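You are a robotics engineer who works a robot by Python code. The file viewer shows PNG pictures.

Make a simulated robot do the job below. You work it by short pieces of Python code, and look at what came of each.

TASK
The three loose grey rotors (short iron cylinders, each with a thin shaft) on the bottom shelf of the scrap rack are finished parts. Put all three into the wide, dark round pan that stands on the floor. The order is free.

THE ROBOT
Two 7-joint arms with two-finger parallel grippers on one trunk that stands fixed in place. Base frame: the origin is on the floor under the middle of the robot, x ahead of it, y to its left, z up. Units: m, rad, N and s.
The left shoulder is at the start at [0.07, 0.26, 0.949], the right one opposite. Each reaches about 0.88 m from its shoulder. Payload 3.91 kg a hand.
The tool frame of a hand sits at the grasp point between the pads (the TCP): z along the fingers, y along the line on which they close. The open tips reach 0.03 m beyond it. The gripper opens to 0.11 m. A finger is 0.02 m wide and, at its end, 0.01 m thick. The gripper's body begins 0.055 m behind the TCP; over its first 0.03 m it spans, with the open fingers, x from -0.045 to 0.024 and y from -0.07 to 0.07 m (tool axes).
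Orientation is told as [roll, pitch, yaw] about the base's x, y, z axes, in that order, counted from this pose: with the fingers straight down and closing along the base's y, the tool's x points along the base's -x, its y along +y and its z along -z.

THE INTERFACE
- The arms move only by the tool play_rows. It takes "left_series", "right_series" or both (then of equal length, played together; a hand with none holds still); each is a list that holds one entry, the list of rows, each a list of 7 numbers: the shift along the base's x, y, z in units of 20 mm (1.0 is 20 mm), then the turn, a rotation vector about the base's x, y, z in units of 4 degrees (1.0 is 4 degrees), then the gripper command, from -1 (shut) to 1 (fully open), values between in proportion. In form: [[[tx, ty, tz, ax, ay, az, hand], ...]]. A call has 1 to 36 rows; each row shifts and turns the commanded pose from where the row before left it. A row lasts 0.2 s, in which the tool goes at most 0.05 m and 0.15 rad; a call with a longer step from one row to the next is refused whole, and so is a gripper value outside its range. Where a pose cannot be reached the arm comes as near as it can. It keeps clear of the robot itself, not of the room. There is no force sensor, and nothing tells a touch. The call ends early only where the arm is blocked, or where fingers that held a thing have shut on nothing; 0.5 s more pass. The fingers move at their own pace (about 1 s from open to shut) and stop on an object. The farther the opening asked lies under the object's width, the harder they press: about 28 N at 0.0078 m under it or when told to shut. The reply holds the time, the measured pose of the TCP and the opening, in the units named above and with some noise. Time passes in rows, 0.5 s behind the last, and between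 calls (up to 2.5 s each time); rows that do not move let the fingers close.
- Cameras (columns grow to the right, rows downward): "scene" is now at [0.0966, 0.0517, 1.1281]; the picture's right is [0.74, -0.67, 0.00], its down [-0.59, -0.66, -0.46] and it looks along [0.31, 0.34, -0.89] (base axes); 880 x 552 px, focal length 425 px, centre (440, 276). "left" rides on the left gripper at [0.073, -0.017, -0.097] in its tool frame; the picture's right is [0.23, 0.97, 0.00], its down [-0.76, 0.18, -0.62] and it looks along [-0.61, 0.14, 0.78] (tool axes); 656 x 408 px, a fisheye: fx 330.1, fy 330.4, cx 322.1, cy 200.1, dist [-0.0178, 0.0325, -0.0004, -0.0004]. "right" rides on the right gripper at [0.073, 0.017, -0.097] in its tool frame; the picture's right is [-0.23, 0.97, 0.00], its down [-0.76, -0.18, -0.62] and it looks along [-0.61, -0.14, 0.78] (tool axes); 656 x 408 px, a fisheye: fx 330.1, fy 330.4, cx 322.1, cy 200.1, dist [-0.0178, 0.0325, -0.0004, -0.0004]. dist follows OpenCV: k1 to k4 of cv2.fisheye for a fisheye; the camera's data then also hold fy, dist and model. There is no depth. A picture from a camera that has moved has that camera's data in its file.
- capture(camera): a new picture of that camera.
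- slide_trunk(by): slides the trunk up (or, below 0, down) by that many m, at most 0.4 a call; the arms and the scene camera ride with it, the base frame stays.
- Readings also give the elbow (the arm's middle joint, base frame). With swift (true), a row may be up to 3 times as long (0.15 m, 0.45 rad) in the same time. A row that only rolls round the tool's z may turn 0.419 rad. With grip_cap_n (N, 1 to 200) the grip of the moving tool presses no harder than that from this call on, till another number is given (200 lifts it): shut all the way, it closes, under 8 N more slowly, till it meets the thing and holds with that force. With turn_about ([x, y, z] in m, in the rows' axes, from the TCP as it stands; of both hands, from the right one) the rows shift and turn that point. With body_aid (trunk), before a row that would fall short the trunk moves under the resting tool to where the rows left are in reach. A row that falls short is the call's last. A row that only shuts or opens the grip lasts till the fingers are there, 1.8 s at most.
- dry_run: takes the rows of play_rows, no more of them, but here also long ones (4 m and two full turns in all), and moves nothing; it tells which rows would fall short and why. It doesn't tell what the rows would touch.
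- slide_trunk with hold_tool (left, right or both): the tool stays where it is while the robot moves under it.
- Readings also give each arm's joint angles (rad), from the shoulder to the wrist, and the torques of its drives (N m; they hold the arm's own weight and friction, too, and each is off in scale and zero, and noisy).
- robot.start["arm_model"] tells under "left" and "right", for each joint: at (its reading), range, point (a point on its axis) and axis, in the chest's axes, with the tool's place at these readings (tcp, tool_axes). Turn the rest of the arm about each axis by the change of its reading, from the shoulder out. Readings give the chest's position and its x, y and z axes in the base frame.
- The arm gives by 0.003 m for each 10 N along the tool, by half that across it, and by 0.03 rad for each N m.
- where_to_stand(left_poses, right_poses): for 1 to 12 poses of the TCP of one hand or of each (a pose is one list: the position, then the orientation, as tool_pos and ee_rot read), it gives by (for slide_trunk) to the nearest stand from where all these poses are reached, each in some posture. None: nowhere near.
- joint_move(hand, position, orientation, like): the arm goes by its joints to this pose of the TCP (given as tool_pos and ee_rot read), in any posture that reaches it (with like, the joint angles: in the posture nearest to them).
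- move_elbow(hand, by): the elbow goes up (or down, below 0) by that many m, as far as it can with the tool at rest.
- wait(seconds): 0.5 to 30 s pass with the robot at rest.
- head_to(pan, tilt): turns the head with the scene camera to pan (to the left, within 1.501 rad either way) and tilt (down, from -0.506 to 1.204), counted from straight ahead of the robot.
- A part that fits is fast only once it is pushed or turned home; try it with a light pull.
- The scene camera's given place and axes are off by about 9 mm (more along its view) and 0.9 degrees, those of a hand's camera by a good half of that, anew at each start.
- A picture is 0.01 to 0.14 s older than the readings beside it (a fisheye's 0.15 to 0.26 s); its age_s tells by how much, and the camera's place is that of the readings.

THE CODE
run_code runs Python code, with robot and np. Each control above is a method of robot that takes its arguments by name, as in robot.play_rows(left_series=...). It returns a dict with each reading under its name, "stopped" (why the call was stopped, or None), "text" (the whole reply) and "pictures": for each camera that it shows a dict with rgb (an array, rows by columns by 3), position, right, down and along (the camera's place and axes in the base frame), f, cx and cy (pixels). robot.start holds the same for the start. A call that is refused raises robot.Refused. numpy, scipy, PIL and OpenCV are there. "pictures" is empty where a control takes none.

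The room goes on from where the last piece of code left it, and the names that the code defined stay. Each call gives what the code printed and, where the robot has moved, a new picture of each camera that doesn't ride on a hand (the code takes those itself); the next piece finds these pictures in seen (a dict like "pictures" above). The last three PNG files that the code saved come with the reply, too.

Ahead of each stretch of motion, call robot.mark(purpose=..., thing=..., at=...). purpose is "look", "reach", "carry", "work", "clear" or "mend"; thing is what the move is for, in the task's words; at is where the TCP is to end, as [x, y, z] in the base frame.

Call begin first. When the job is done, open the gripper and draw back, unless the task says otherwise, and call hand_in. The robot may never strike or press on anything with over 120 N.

Request:
begin()

```text
The code runs in /workdir/runs/start0.
t: 0.0
left_tool_pos: [0.3689, 0.4003, 0.4058]
left_ee_rot: [-0.001, 0.0, 0.001]
left_gripper_width: 0.1099
left_joint angles: [-0.028, -0.01, 0.433, 1.784, 0.009, -1.754, -0.443]
left_joint torques: [4.79, 3.39, 0.07, 6.35, 0.0, -0.06, -0.01]
left_elbow: [0.0863, 0.2701, 0.5696]
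right_tool_pos: [0.3133, 0.0409, 0.348]
right_ee_rot: [0.001, -0.002, 0.001]
right_gripper_width: 0.1103
right_joint angles: [0.086, -0.096, -0.869, 1.412, -0.105, -1.541, 0.979]
right_joint torques: [7.92, -8.73, 0.17, 8.29, 0.02, -0.03, 0.05]
right_elbow: [0.1246, -0.1974, 0.5776]
trunk travel left (down, up): [-0.459, 0.481]
chest position: [0.0001, 0.0001, 0.9489]
chest axes: [[1.0, -0.0002, -0.0001], [0.0002, 1.0, -0.0001], [0.0001, 0.0001, 1.0]]
head pan, tilt: [0.838, 1.094]
at 0 s; pictures: scene
```

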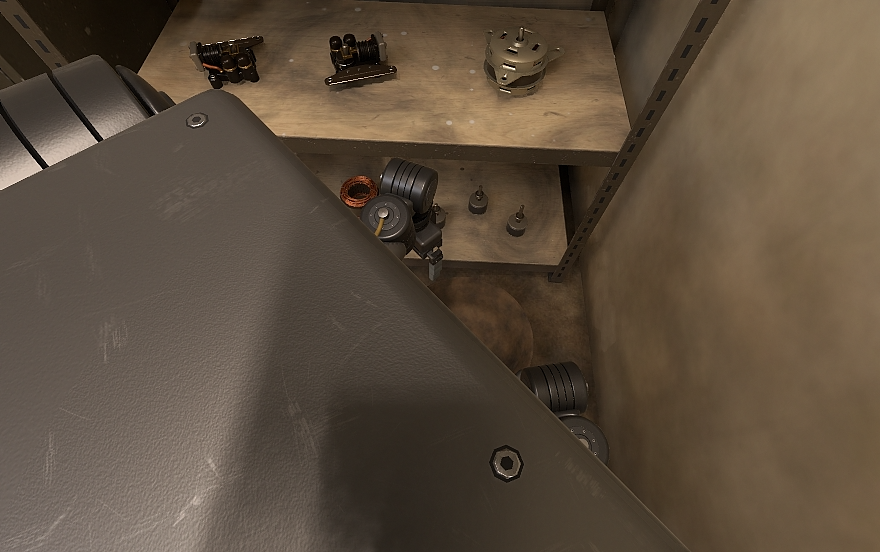

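```python
from PIL import Image
import json
print(robot.start.keys())
print(robot.start['arm_model'])
def save(p,name,scale=1):
    im=Image.fromarray(p['rgb'])
    if scale!=1: im=im.resize((int(im.width*scale),int(im.height*scale)),Image.LANCZOS)
    im.save(name)
P={}
for c in ['scene','left','right']:
    r=robot.capture(camera=c)
    p=r['pictures'][c]; P[c]=p
    print(c,{k:v for k,v in p.items() if k!='rgb'})
    save(p,c+'.png',2)
```

```text
dict_keys(['stopped', 'text', 't', 'left_tool_pos', 'left_ee_rot', 'left_gripper_width', 'left_joint angles', 'left_joint torques', 'left_elbow', 'right_tool_pos', 'right_ee_rot', 'right_gripper_width', 'right_joint angles', 'right_joint torques', 'right_elbow', 'trunk travel left (down, up)', 'chest position', 'chest axes', 'head pan, tilt', 'pictures', 'arm_model'])
{'left': {'at': [-0.0274, -0.01082, 0.43371, 1.78442, 0.00908, -1.75493, -0.44296], 'range': [[-1.15192, 2.96706], [-0.40143, 2.56563], [-2.56563, 2.56563], [0.03491, 2.51327], [-1.46608, 1.46608], [-2.00713, 2.00713], [-3.00197, 3.00197]], 'point': [[0.0699, 0.1877, 0.0001], [0.0699, 0.26, 0.0001], [0.0668, 0.2588, -0.1134], [0.0877, 0.269, -0.379], [0.2999, 0.3673, -0.367], [0.3687, 0.3999, -0.3528], [0.3687, 0.3999, -0.4078]], 'axis': [[0.0, -1.0, -0.0001], [0.9996, 0.0, -0.0274], [0.0274, 0.0107, 0.9996], [0.4203, -0.9074, -0.0018], [-0.1655, -0.0786, 0.9831], [0.4284, -0.9036, -0.0001], [-0.0001, -0.0002, 1.0]], 'slides': [False, False, False, False, False, False, False], 'tcp': [0.3688, 0.4, -0.5428], 'tool_axes': [[-1.0, 0.0002, -0.0001], [0.0002, 1.0, 0.0002], [0.0001, 0.0002, -1.0]]}, 'right': {'at': [0.08552, -0.09547, -0.8697, 1.41284, -0.10524, -1.5406, 0.97913], 'range': [[-1.15192, 2.96706], [-0.40143, 2.56563], [-2.56563, 2.56563], [0.03491, 2.51327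], [-1.46608, 1.46608], [-2.00713, 2.00713], [-3.00197, 3.00197]], 'point': [[0.0699, -0.1879, 0.0001], [0.0699, -0.2603, 0.0], [0.0796, -0.2494, -0.1125], [0.1218, -0.2005, -0.3713], [0.2703, -0.0235, -0.4092], [0.3136, 0.0408, -0.4115], [0.3136, 0.0408, -0.4665]], 'axis': [[0.0, -1.0, -0.0001], [-0.9963, 0.0, -0.0854], [0.085, 0.0955, -0.9918], [0.7666, -0.6421, 0.0039], [-0.0162, -0.0254, -0.9995], [0.8298, -0.5581, 0.0007], [0.0006, -0.0004, -1.0]], 'slides': [False, False, False, False, False, False, False], 'tcp': [0.3137, 0.0407, -0.6015], 'tool_axes': [[-1.0, 0.0004, -0.0006], [0.0004, 1.0, -0.0004], [0.0006, -0.0004, -1.0]]}}
scene {'position': array([0.0966, 0.0517, 1.1281]), 'right': array([ 0.7428, -0.6695,  0.    ]), 'down': array([-0.5948, -0.6599, -0.4591]), 'along': array([ 0.3074,  0.341 , -0.8884]), 'f': 425.3, 'cx': 440.0, 'cy': 276.0, 'age_s': 0.028}
left {'position': array([0.2941, 0.384 , 0.5021]), 'right': array([-2.266e-01,  9.739e-01, -7.000e-04]), 'down': array([0.7624, 0.1778, 0.6222]), 'along': array([ 0.606 ,  0.1405, -0.7829]), 'f': 330.1, 'cx': 322.1, 'cy': 200.1, 'fy': 330.4, 'dist': array([-0.0178,  0.0325, -0.0004, -0.0004]), 'model': 'fisheye', 'age_s': 0.206}
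right {'position': array([0.2419, 0.0587, 0.4452]), 'right': array([0.2282, 0.9736, 0.    ]), 'down': array([ 0.7608, -0.1783,  0.624 ]), 'along': array([ 0.6076, -0.1423, -0.7814]), 'f': 330.1, 'cx': 322.1, 'cy': 200.1, 'fy': 330.4, 'dist': array([-0.0178,  0.0325, -0.0004, -0.0004]), 'model': 'fisheye', 'age_s': 0.23}
at 0 s; pictures: scene.png, left.png, right.png
```

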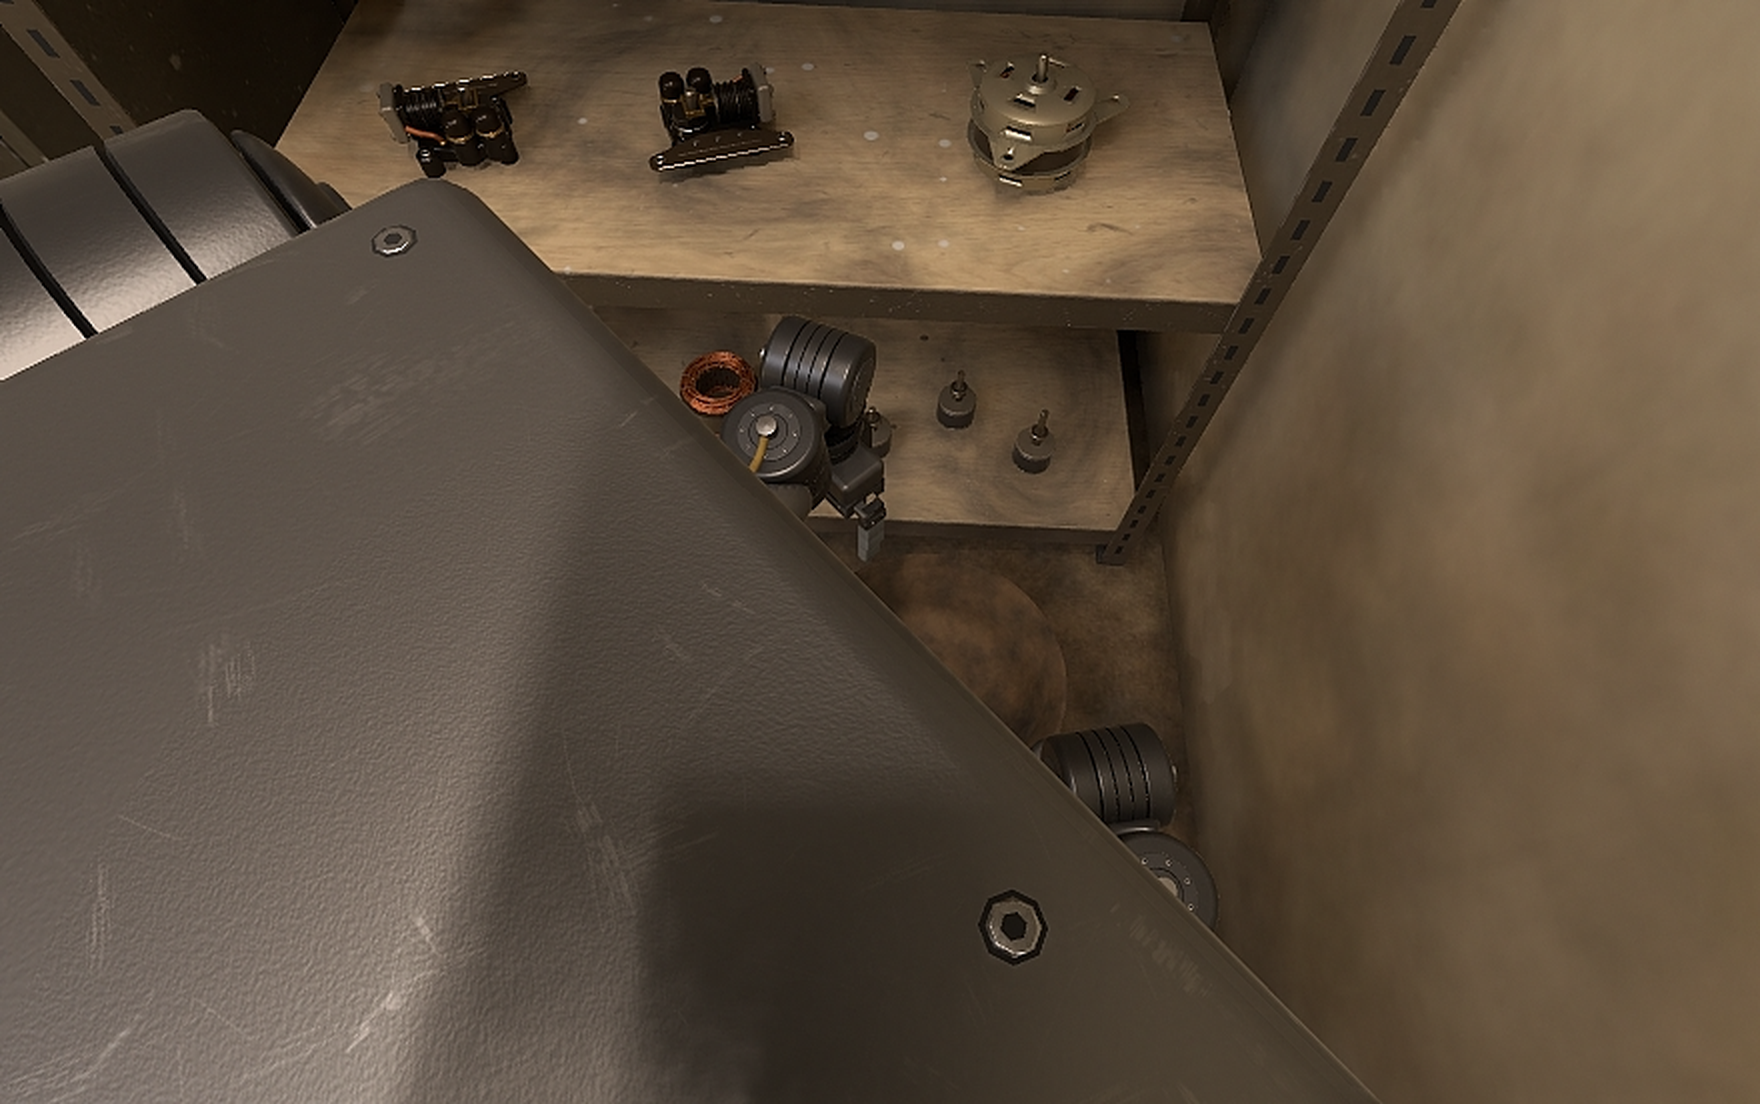

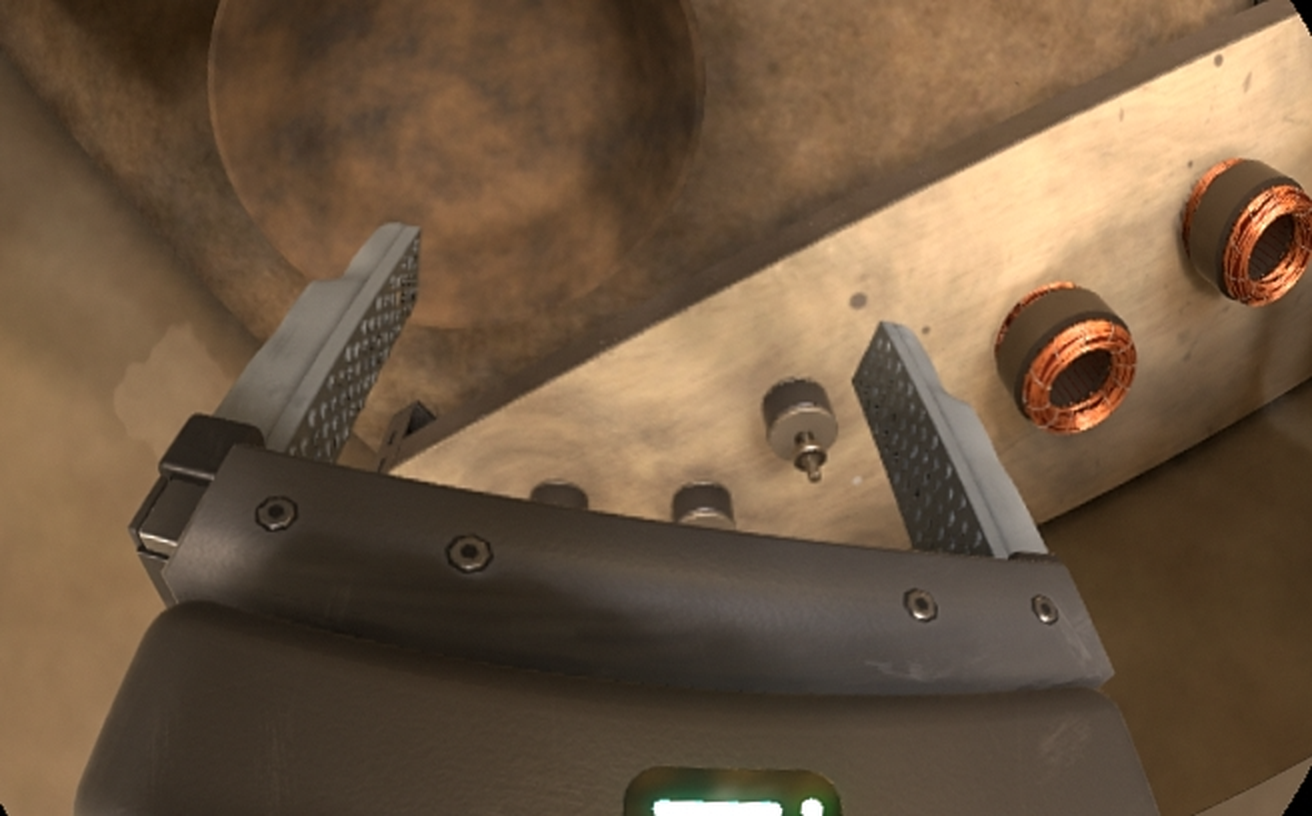

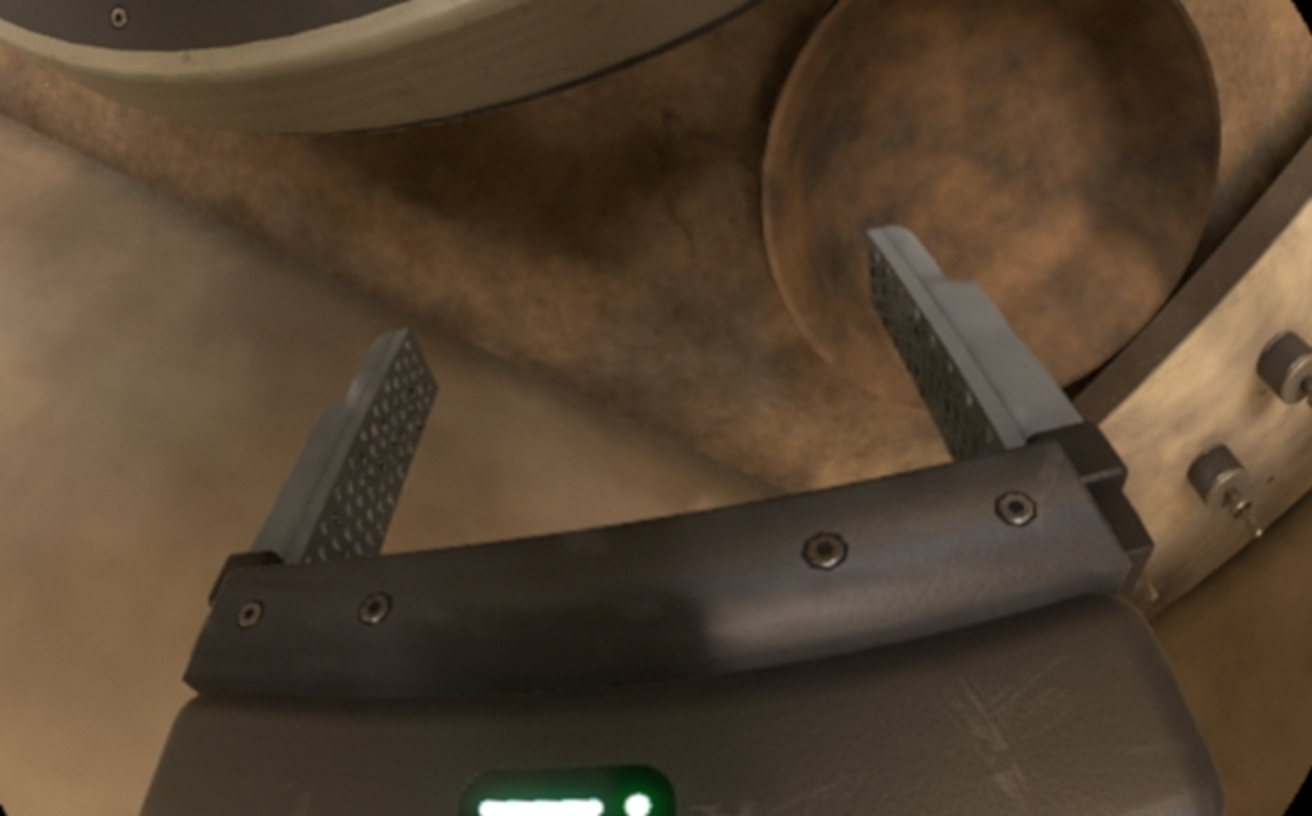

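```python
import cv2
from scipy.spatial.transform import Rotation as Rot
def ray(p,u,v):
    if p.get('model')=='fisheye':
        K=np.array([[p['f'],0,p['cx']],[0,p['fy'],p['cy']],[0,0,1]])
        x=(u-p['cx'])/p['f']; y=(v-p['cy'])/p['fy']
        td=np.hypot(x,y); k=p['dist']; th=td
        for i in range(20):
            f=th*(1+k[0]*th**2+k[1]*th**4+k[2]*th**6+k[3]*th**8)-td
            df=1+3*k[0]*th**2+5*k[1]*th**4+7*k[2]*th**6+9*k[3]*th**8
            th-=f/df
        s=np.sin(th)/max(td,1e-9)
        d=x*s*p['right']+y*s*p['down']+np.cos(th)*p['along']
    else:
        d=(u-p['cx'])/p['f']*p['right']+(v-p['cy'])/p['f']*p['down']+p['along']
    return np.array(p['position']),d/np.linalg.norm(d)
def proj(p,X):
    X=np.atleast_2d(X)-p['position']
    x=X@p['right'];y=X@p['down'];z=X@p['along']
    if p.get('model')=='fisheye':
        r=np.hypot(x,y);th=np.arctan2(r,z);k=p['dist']
        td=th*(1+k[0]*th**2+k[1]*th**4+k[2]*th**6+k[3]*th**8)
        return np.stack([p['cx']+p['f']*td*x/np.maximum(r,1e-9),p['cy']+p['fy']*td*y/np.maximum(r,1e-9)],1)
    return np.stack([p['cx']+p['f']*x/z,p['cy']+p['f']*y/z],1)
def onz(p,u,v,z):
    o,d=ray(p,u,v); return o+d*(z-o[2])/d[2]
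def tri(*obs):
    A=np.zeros((3,3));b=np.zeros(3);R=[]
    for p,u,v in obs:
        o,d=ray(p,u,v);M=np.eye(3)-np.outer(d,d);A+=M;b+=M@o;R.append((o,M))
    X=np.linalg.solve(A,b)
    return X.round(4),[round(float(np.linalg.norm(M@(X-o))),4) for o,M in R]
def crop(p,box,s,name,gain=1.0):
    a=np.clip(p['rgb'].astype(float)*gain,0,255).astype(np.uint8)
    im=Image.fromarray(a).crop(box)
    im=im.resize((im.width*s,im.height*s),Image.BICUBIC); im.save(name)
crop(P['scene'],(400,140,620,400),5,'a.png',1.6)
crop(P['left'],(170,130,470,290),5,'b.png')
crop(P['right'],(506,130,656,330),6,'c.png',1.3)
```

```text
at 0 s; pictures: a.png, b.png, c.png
```

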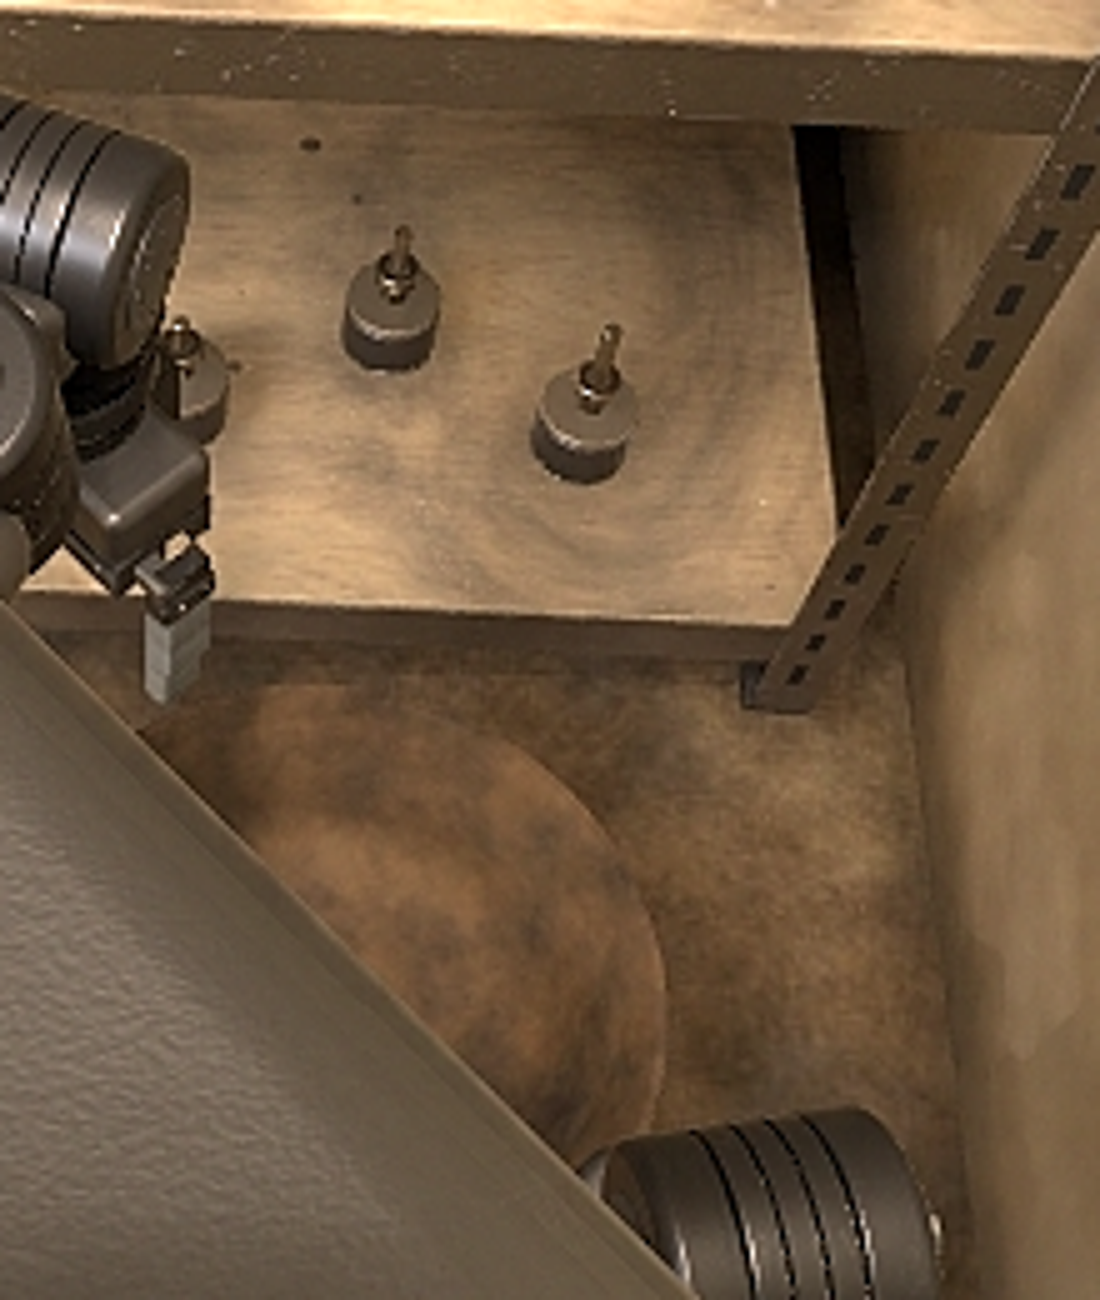

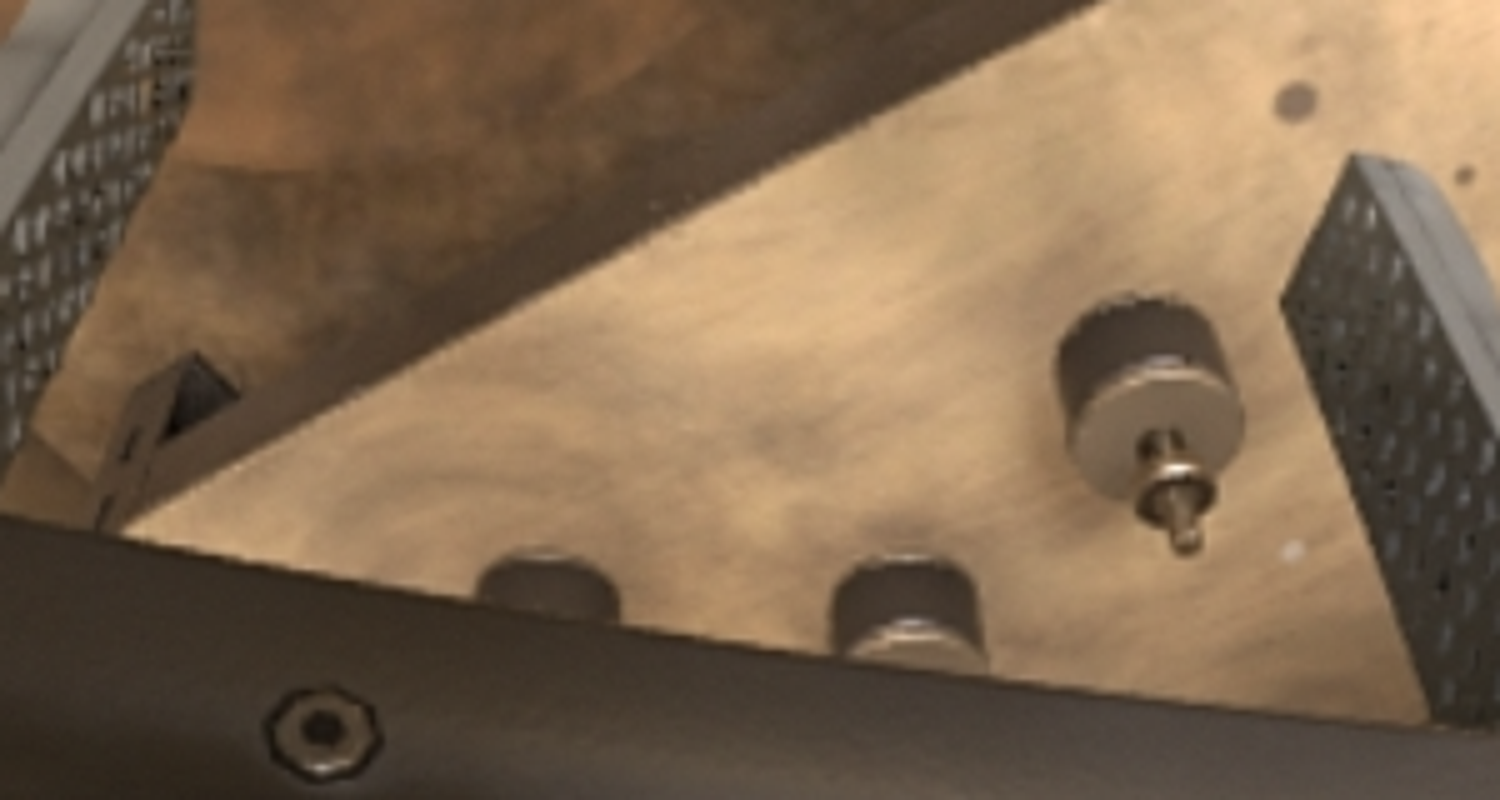

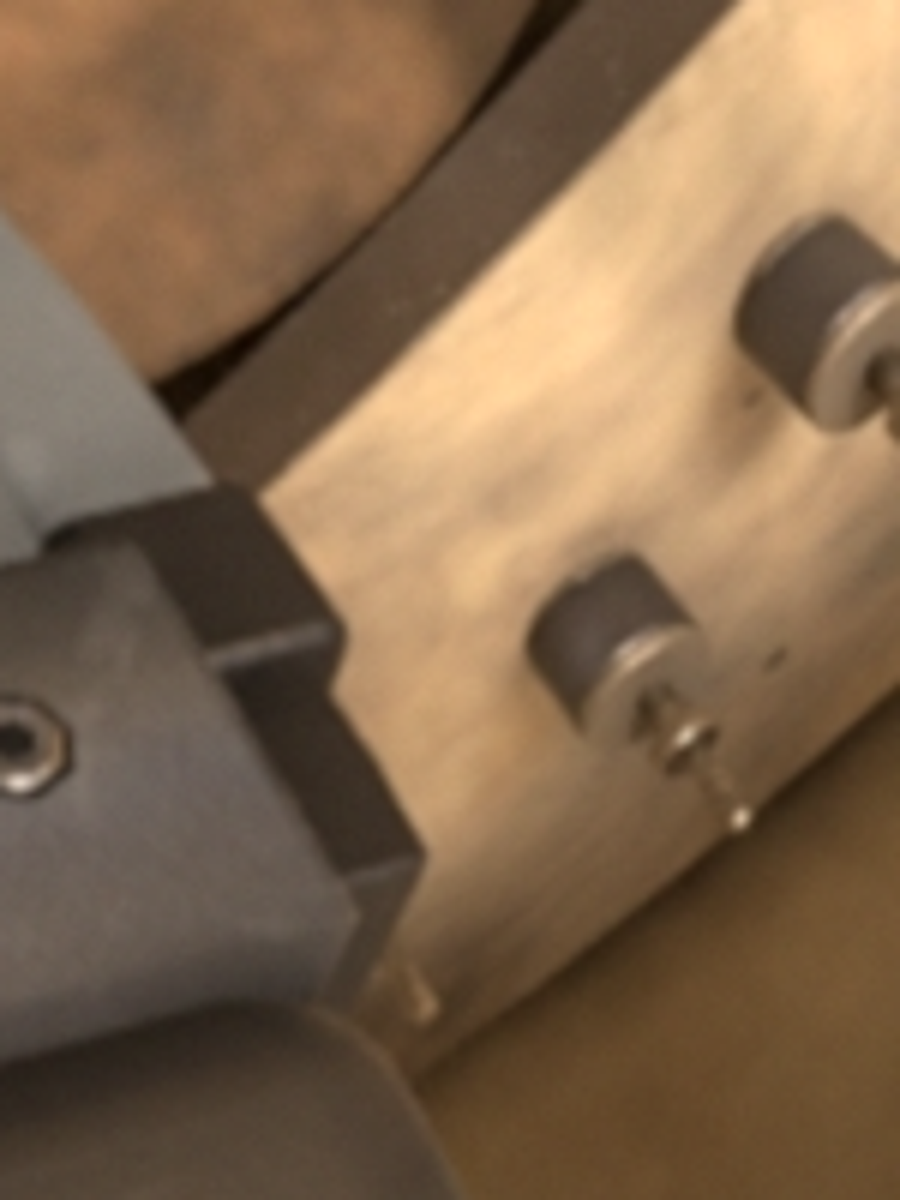

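```python
S=lambda x,y:(P['scene'],400+x/5,140+y/5)
L=lambda x,y:(P['left'],170+x/5,130+y/5)
R_=lambda x,y:(P['right'],506+x/6,130+y/6)
print('A tip',tri(S(181,322),L(1186,540)))
print('A top',tri(S(182,372),L(1157,440),R_(885,372)))
print('A top LR',tri(L(1157,440),R_(885,372)))
print('B tip',tri(S(403,231),R_(741,820)))
print('B top',tri(S(393,296),R_(650,705)))
print('C tip',tri(S(612,329),R_(430,1015)))
print('spot',tri(S(357,198),R_(775,660)))
print('spot2',tri(S(235,367),R_(752,398)))
print('corner',tri(S(793,624),L(122,530)))
print('foot',tri(S(745,708),L(195,352)))
```

```text
A tip (array([0.5386, 0.551 , 0.2316]), [0.0061, 0.0061])
A top (array([0.576 , 0.5723, 0.1432]), [0.0179, 0.0026, 0.0153])
A top LR (array([0.5905, 0.5744, 0.1361]), [0.0055, 0.0055])
B tip (array([0.7025, 0.533 , 0.1952]), [0.0151, 0.0151])
B top (array([0.6977, 0.5275, 0.1466]), [0.0172, 0.0172])
C tip (array([0.7227, 0.4019, 0.2143]), [0.0128, 0.0128])
spot (array([0.7344, 0.6112, 0.1285]), [0.005, 0.005])
spot2 (array([0.6247, 0.5811, 0.0942]), [0.0173, 0.0173])
corner (array([0.7123, 0.2531, 0.1185]), [0.0053, 0.0053])
foot (array([0.7084, 0.2543, 0.0226]), [0.0065, 0.0065])
at 0 s; pictures: none, as the robot has not moved
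```

```python
ps=P['scene']
for uv in [(405,258),(558,265),(567,246),(559,166)]: print('bottom shelf',onz(ps,*uv,0.115).round(3))
for uv in [(581,270),(592,360),(604,420)]: print('wall',onz(ps,*uv,0).round(3))
for z in [0.55,0.6,0.65,0.7]:
    print(z,[onz(ps,*uv,z).round(3) for uv in [(620,152),(280,136),(604,11),(617,166)]])
def topdown(p,z,x0=-0.1,x1=1.0,y0=-0.3,y1=1.0,res=0.0015,gain=1):
    xs=np.arange(x1,x0,-res);ys=np.arange(y1,y0,-res)
    X,Y=np.meshgrid(xs,ys,indexing='ij')
    pts=np.stack([X.ravel(),Y.ravel(),np.full(X.size,z)],1)
    uv=proj(p,pts).astype(np.float32)-0.5
    im=cv2.remap(p['rgb'],uv[:,0].reshape(X.shape),uv[:,1].reshape(X.shape),cv2.INTER_CUBIC)
    im=np.clip(im*float(gain),0,255).astype(np.uint8)
    return im
def grid(im,x0=-0.1,x1=1.0,y0=-0.3,y1=1.0,res=0.0015,st=0.1):
    im=im.copy()
    for x in np.arange(np.ceil(x0/st)*st,x1+1e-6,st):
        r=int((x1-x)/res);cv2.line(im,(0,r),(im.shape[1],r),(0,160,255),1);cv2.putText(im,'%.2f'%x,(2,r-2),0,0.4,(0,255,0))
    for y in np.arange(np.ceil(y0/st)*st,y1+1e-6,st):
        c=int((y1-y)/res);cv2.line(im,(c,0),(c,im.shape[0]),(0,160,255),1);cv2.putText(im,'%.2f'%y,(c+2,12),0,0.4,(0,255,0))
    return im
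for c,g in [('scene',1.6),('left',1),('right',1.3)]:
    Image.fromarray(grid(topdown(P[c],0.06,gain=g))).save('td_'+c+'.png')
```

```text
bottom shelf [0.413 0.546 0.115]
bottom shelf [0.708 0.251 0.115]
bottom shelf [0.773 0.274 0.115]
bottom shelf [0.977 0.479 0.115]
wall [0.816 0.216 0.   ]
wall [0.621 0.019 0.   ]
wall [ 0.521 -0.1    0.   ]
0.55 [array([0.706, 0.243, 0.55 ]), array([0.272, 0.687, 0.55 ]), array([1.022, 0.526, 0.55 ]), array([0.675, 0.227, 0.55 ])]
0.6 [array([0.653, 0.227, 0.6  ]), array([0.257, 0.632, 0.6  ]), array([0.942, 0.485, 0.6  ]), array([0.625, 0.212, 0.6  ])]
0.65 [array([0.6 , 0.21, 0.65]), array([0.242, 0.577, 0.65 ]), array([0.862, 0.444, 0.65 ]), array([0.575, 0.196, 0.65 ])]
0.7 [array([0.548, 0.194, 0.7  ]), array([0.227, 0.522, 0.7  ]), array([0.782, 0.403, 0.7  ]), array([0.525, 0.181, 0.7  ])]
at 0 s; pictures: td_scene.png, td_left.png, td_right.png
```

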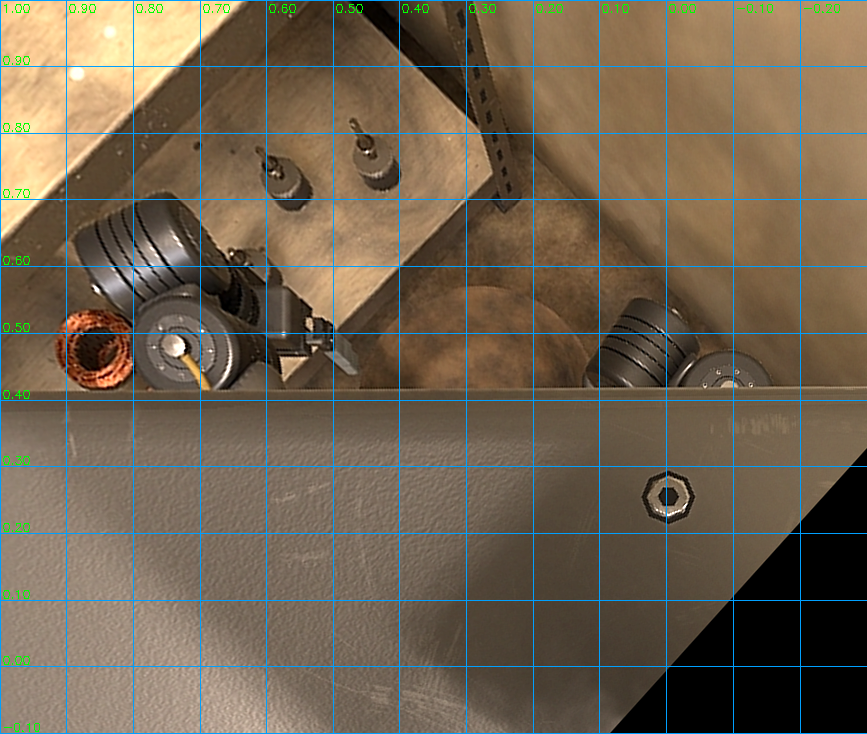

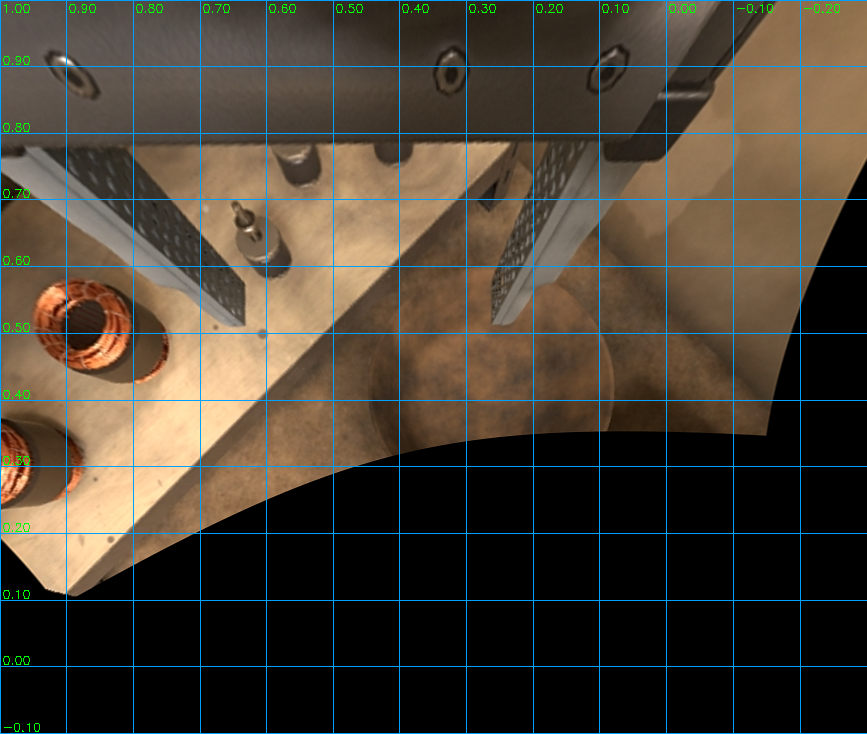

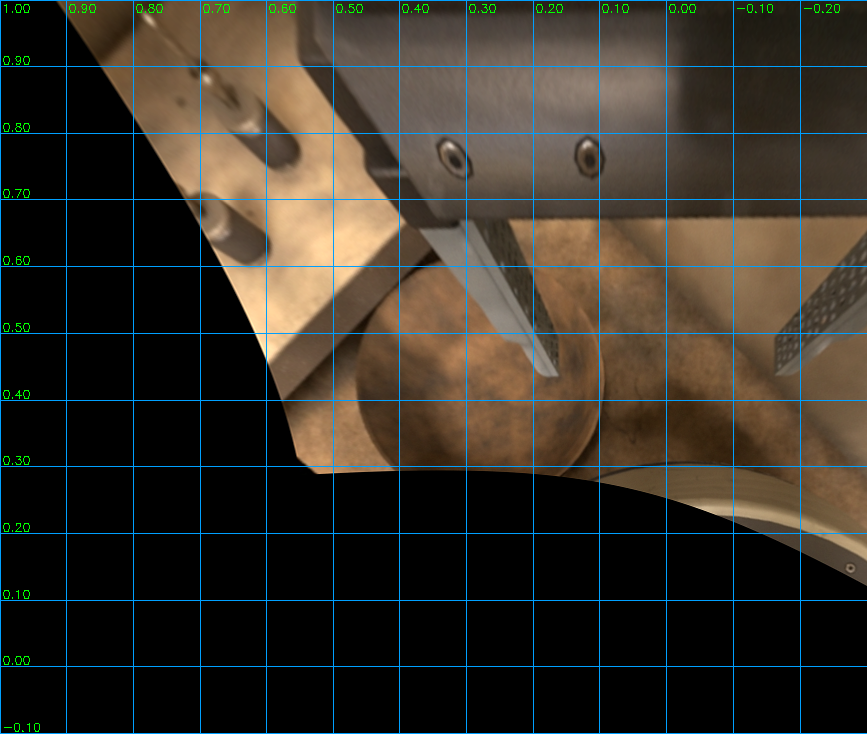

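```python
def cap(c,n=5):
    ps=[robot.capture(camera=c)['pictures'][c] for i in range(n)]
    p=dict(ps[0])
    p['rgb']=np.mean([q['rgb'] for q in ps],0).round().astype(np.uint8)
    for k in ['position','right','down','along']:
        p[k]=np.mean([q[k] for q in ps],0)
    p['sd']=np.std([q['position'] for q in ps],0)
    return p
for c in ['scene','left','right']:
    P[c]=cap(c,6); print(c,P[c]['position'],P[c]['sd'],P[c]['along'])
def gcrop(p,box,s,gain=1.0,st=10):
    a=np.clip(p['rgb'].astype(float)*gain,0,255).astype(np.uint8)
    im=Image.fromarray(a).crop(box)
    im=np.array(im.resize((im.width*s,im.height*s),Image.BICUBIC))
    for x in range((box[0]+st-1)//st*st,box[2],st):
        c=(x-box[0])*s; cv2.line(im,(c,0),(c,8),(0,255,0),1); cv2.putText(im,str(x),(c+2,20),0,0.4,(0,255,0))
        for y in range((box[1]+st-1)//st*st,box[3],st):
            r=(y-box[1])*s; cv2.drawMarker(im,(c,r),(0,255,255),cv2.MARKER_CROSS,5,1)
    for y in range((box[1]+st-1)//st*st,box[3],st):
        r=(y-box[1])*s; cv2.putText(im,str(y),(2,r+4),0,0.4,(0,255,0))
    return im
Image.fromarray(gcrop(P['scene'],(420,160,540,290),9,1.8)).save('a.png')
Image.fromarray(gcrop(P['left'],(360,140,490,260),9,1.1)).save('b.png')
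Image.fromarray(gcrop(P['right'],(560,160,656,310),8,1.4)).save('c.png')
```

```text
scene [0.0966 0.0517 1.1281] [0. 0. 0.] [ 0.3074  0.341  -0.8884]
left [0.2941 0.384  0.5021] [0.00000000e+00 5.55111512e-17 0.00000000e+00] [ 0.606   0.1405 -0.7829]
right [0.2419 0.0587 0.4452] [0.0000000e+00 6.9388939e-18 0.0000000e+00] [ 0.6076 -0.1423 -0.7814]
at 0 s; pictures: a.png, b.png, c.png
```

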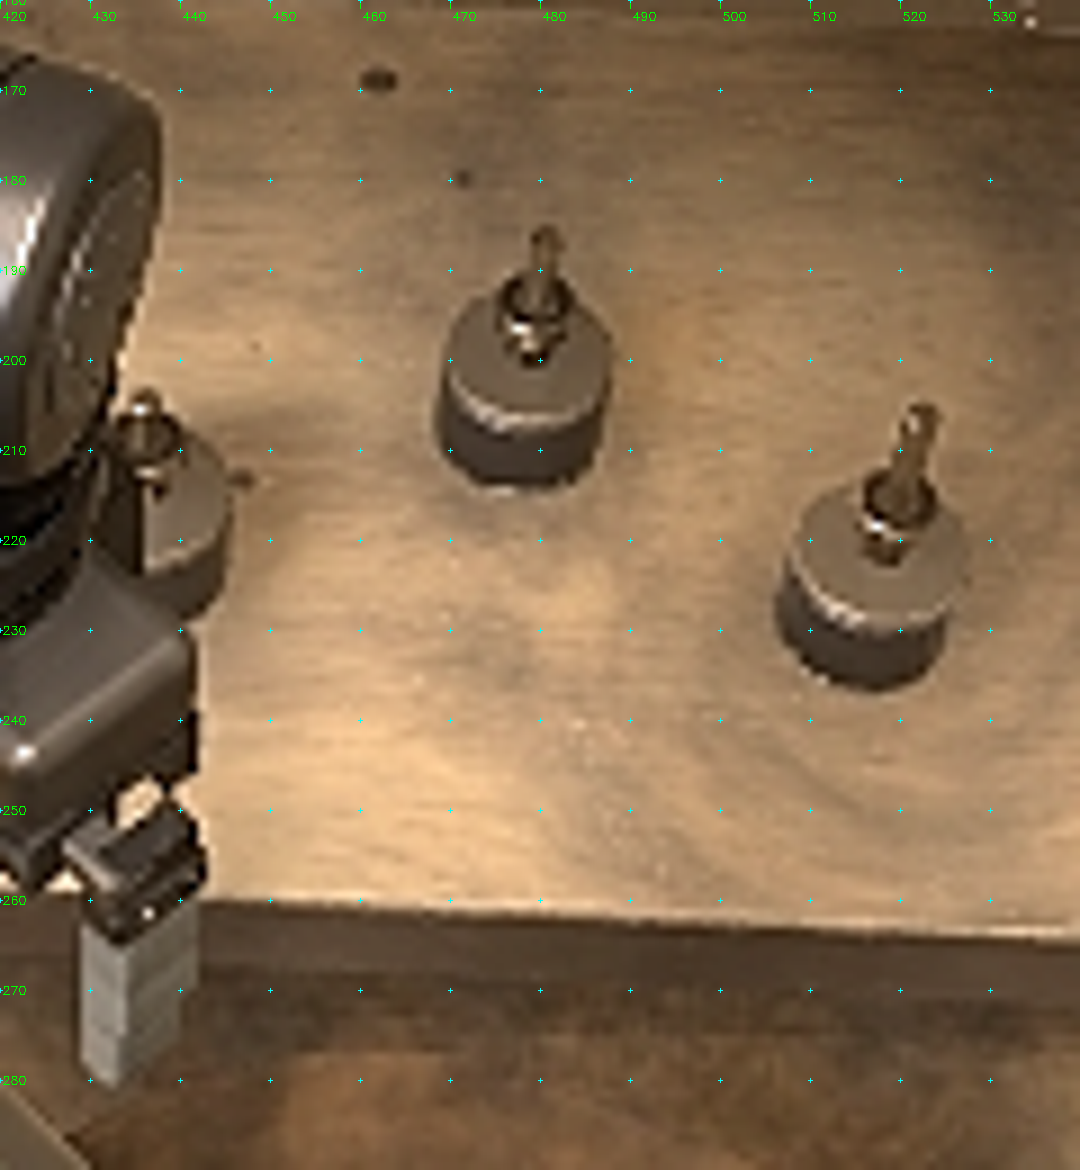

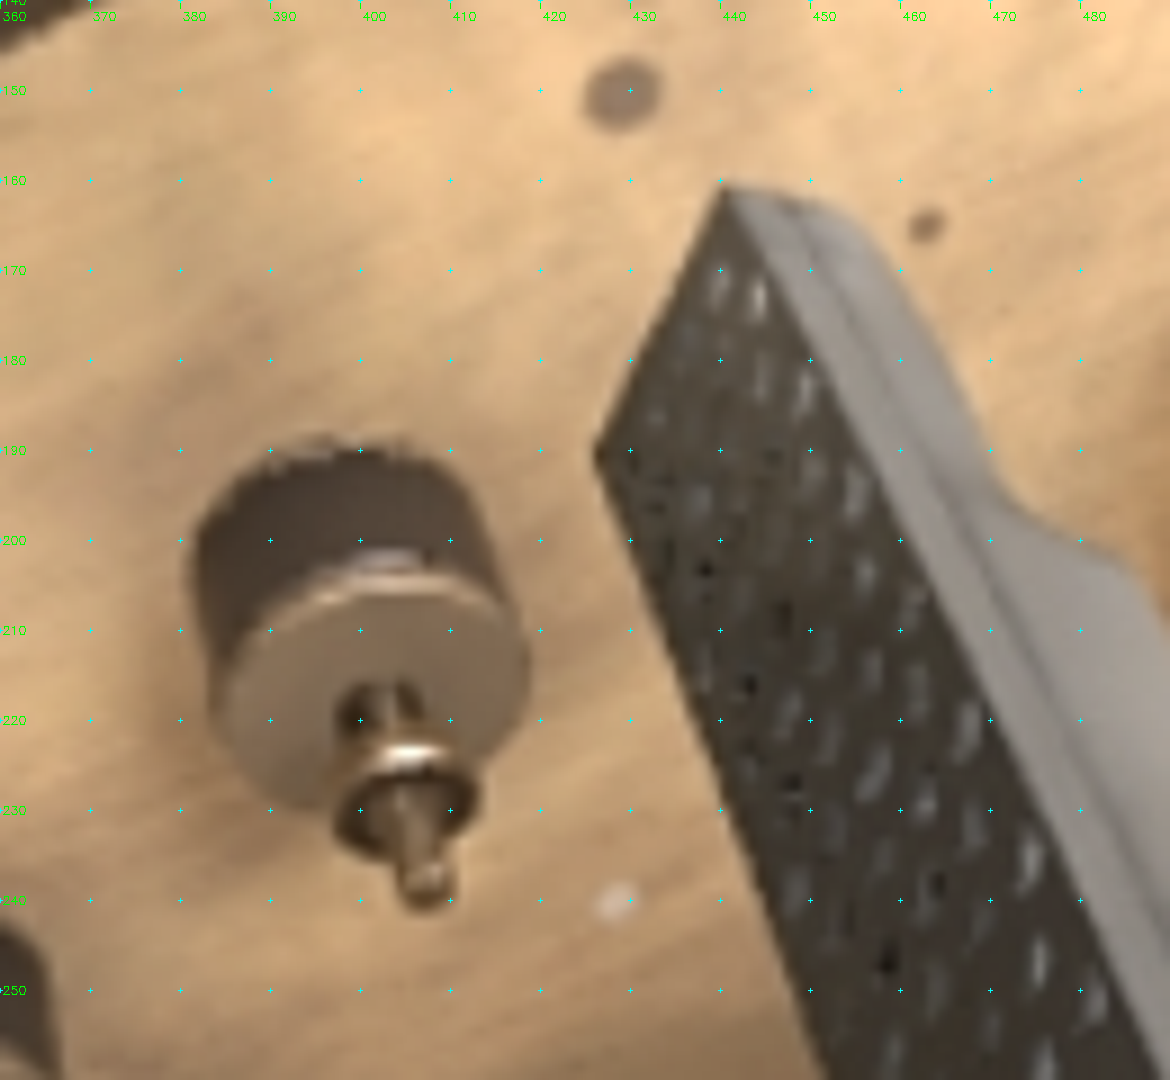

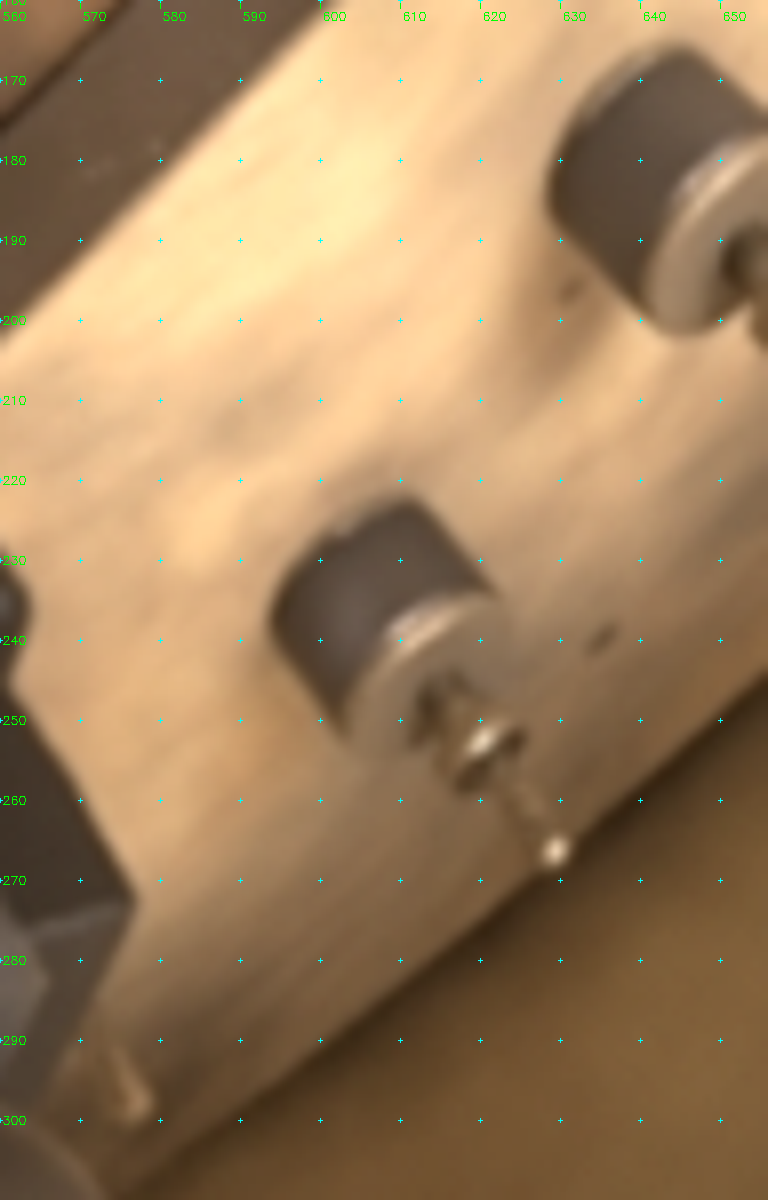

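```python
a=gcrop(P['left'],(160,95,240,175),8,1.2)
b=gcrop(P['right'],(160,145,240,225),8,1.4)
c=gcrop(P['right'],(410,95,490,175),8,1.4)
Image.fromarray(np.hstack([a,b,c])).save('a.png')
R0=np.diag([-1.,1,-1])
def Rtool(rpy): return Rot.from_euler('xyz',rpy).as_matrix()@R0
for h in ['left','right']:
    t=np.array(robot.start[h+'_tool_pos']);R=Rtool(robot.start[h+'_ee_rot'])
    for sx in (1,-1):
        for sy in (1,-1):
            print(h,sx,sy,proj(P[h],t+R@np.array([0.01*sx,0.055*sy,0.03])).round(1), proj(P['scene'],t+R@np.array([0.01*sx,0.055*sy,0.03])).round(1))
Image.fromarray(gcrop(P['left'],(80,0,400,200),4,1.5,20)).save('b.png')
Image.fromarray(gcrop(P['right'],(340,0,656,230),4,1.6,20)).save('c.png')
```

```text
left 1 1 [[438.4 164.9]] [[403.8 239.1]]
left 1 -1 [[200.9 116.7]] [[439.2 273.8]]
left -1 1 [[422.3 197.4]] [[411.2 233.7]]
left -1 -1 [[199.6 155.4]] [[446.6 267.9]]
right 1 1 [[439.4 108.4]] [[506.  393.1]]
right 1 -1 [[201.4 158.3]] [[550.5 439.4]]
right -1 1 [[441.4 147.8]] [[513.4 385.9]]
right -1 -1 [[217.7 191.3]] [[557.8 431.5]]
at 0 s; pictures: a.png, b.png, c.png
```

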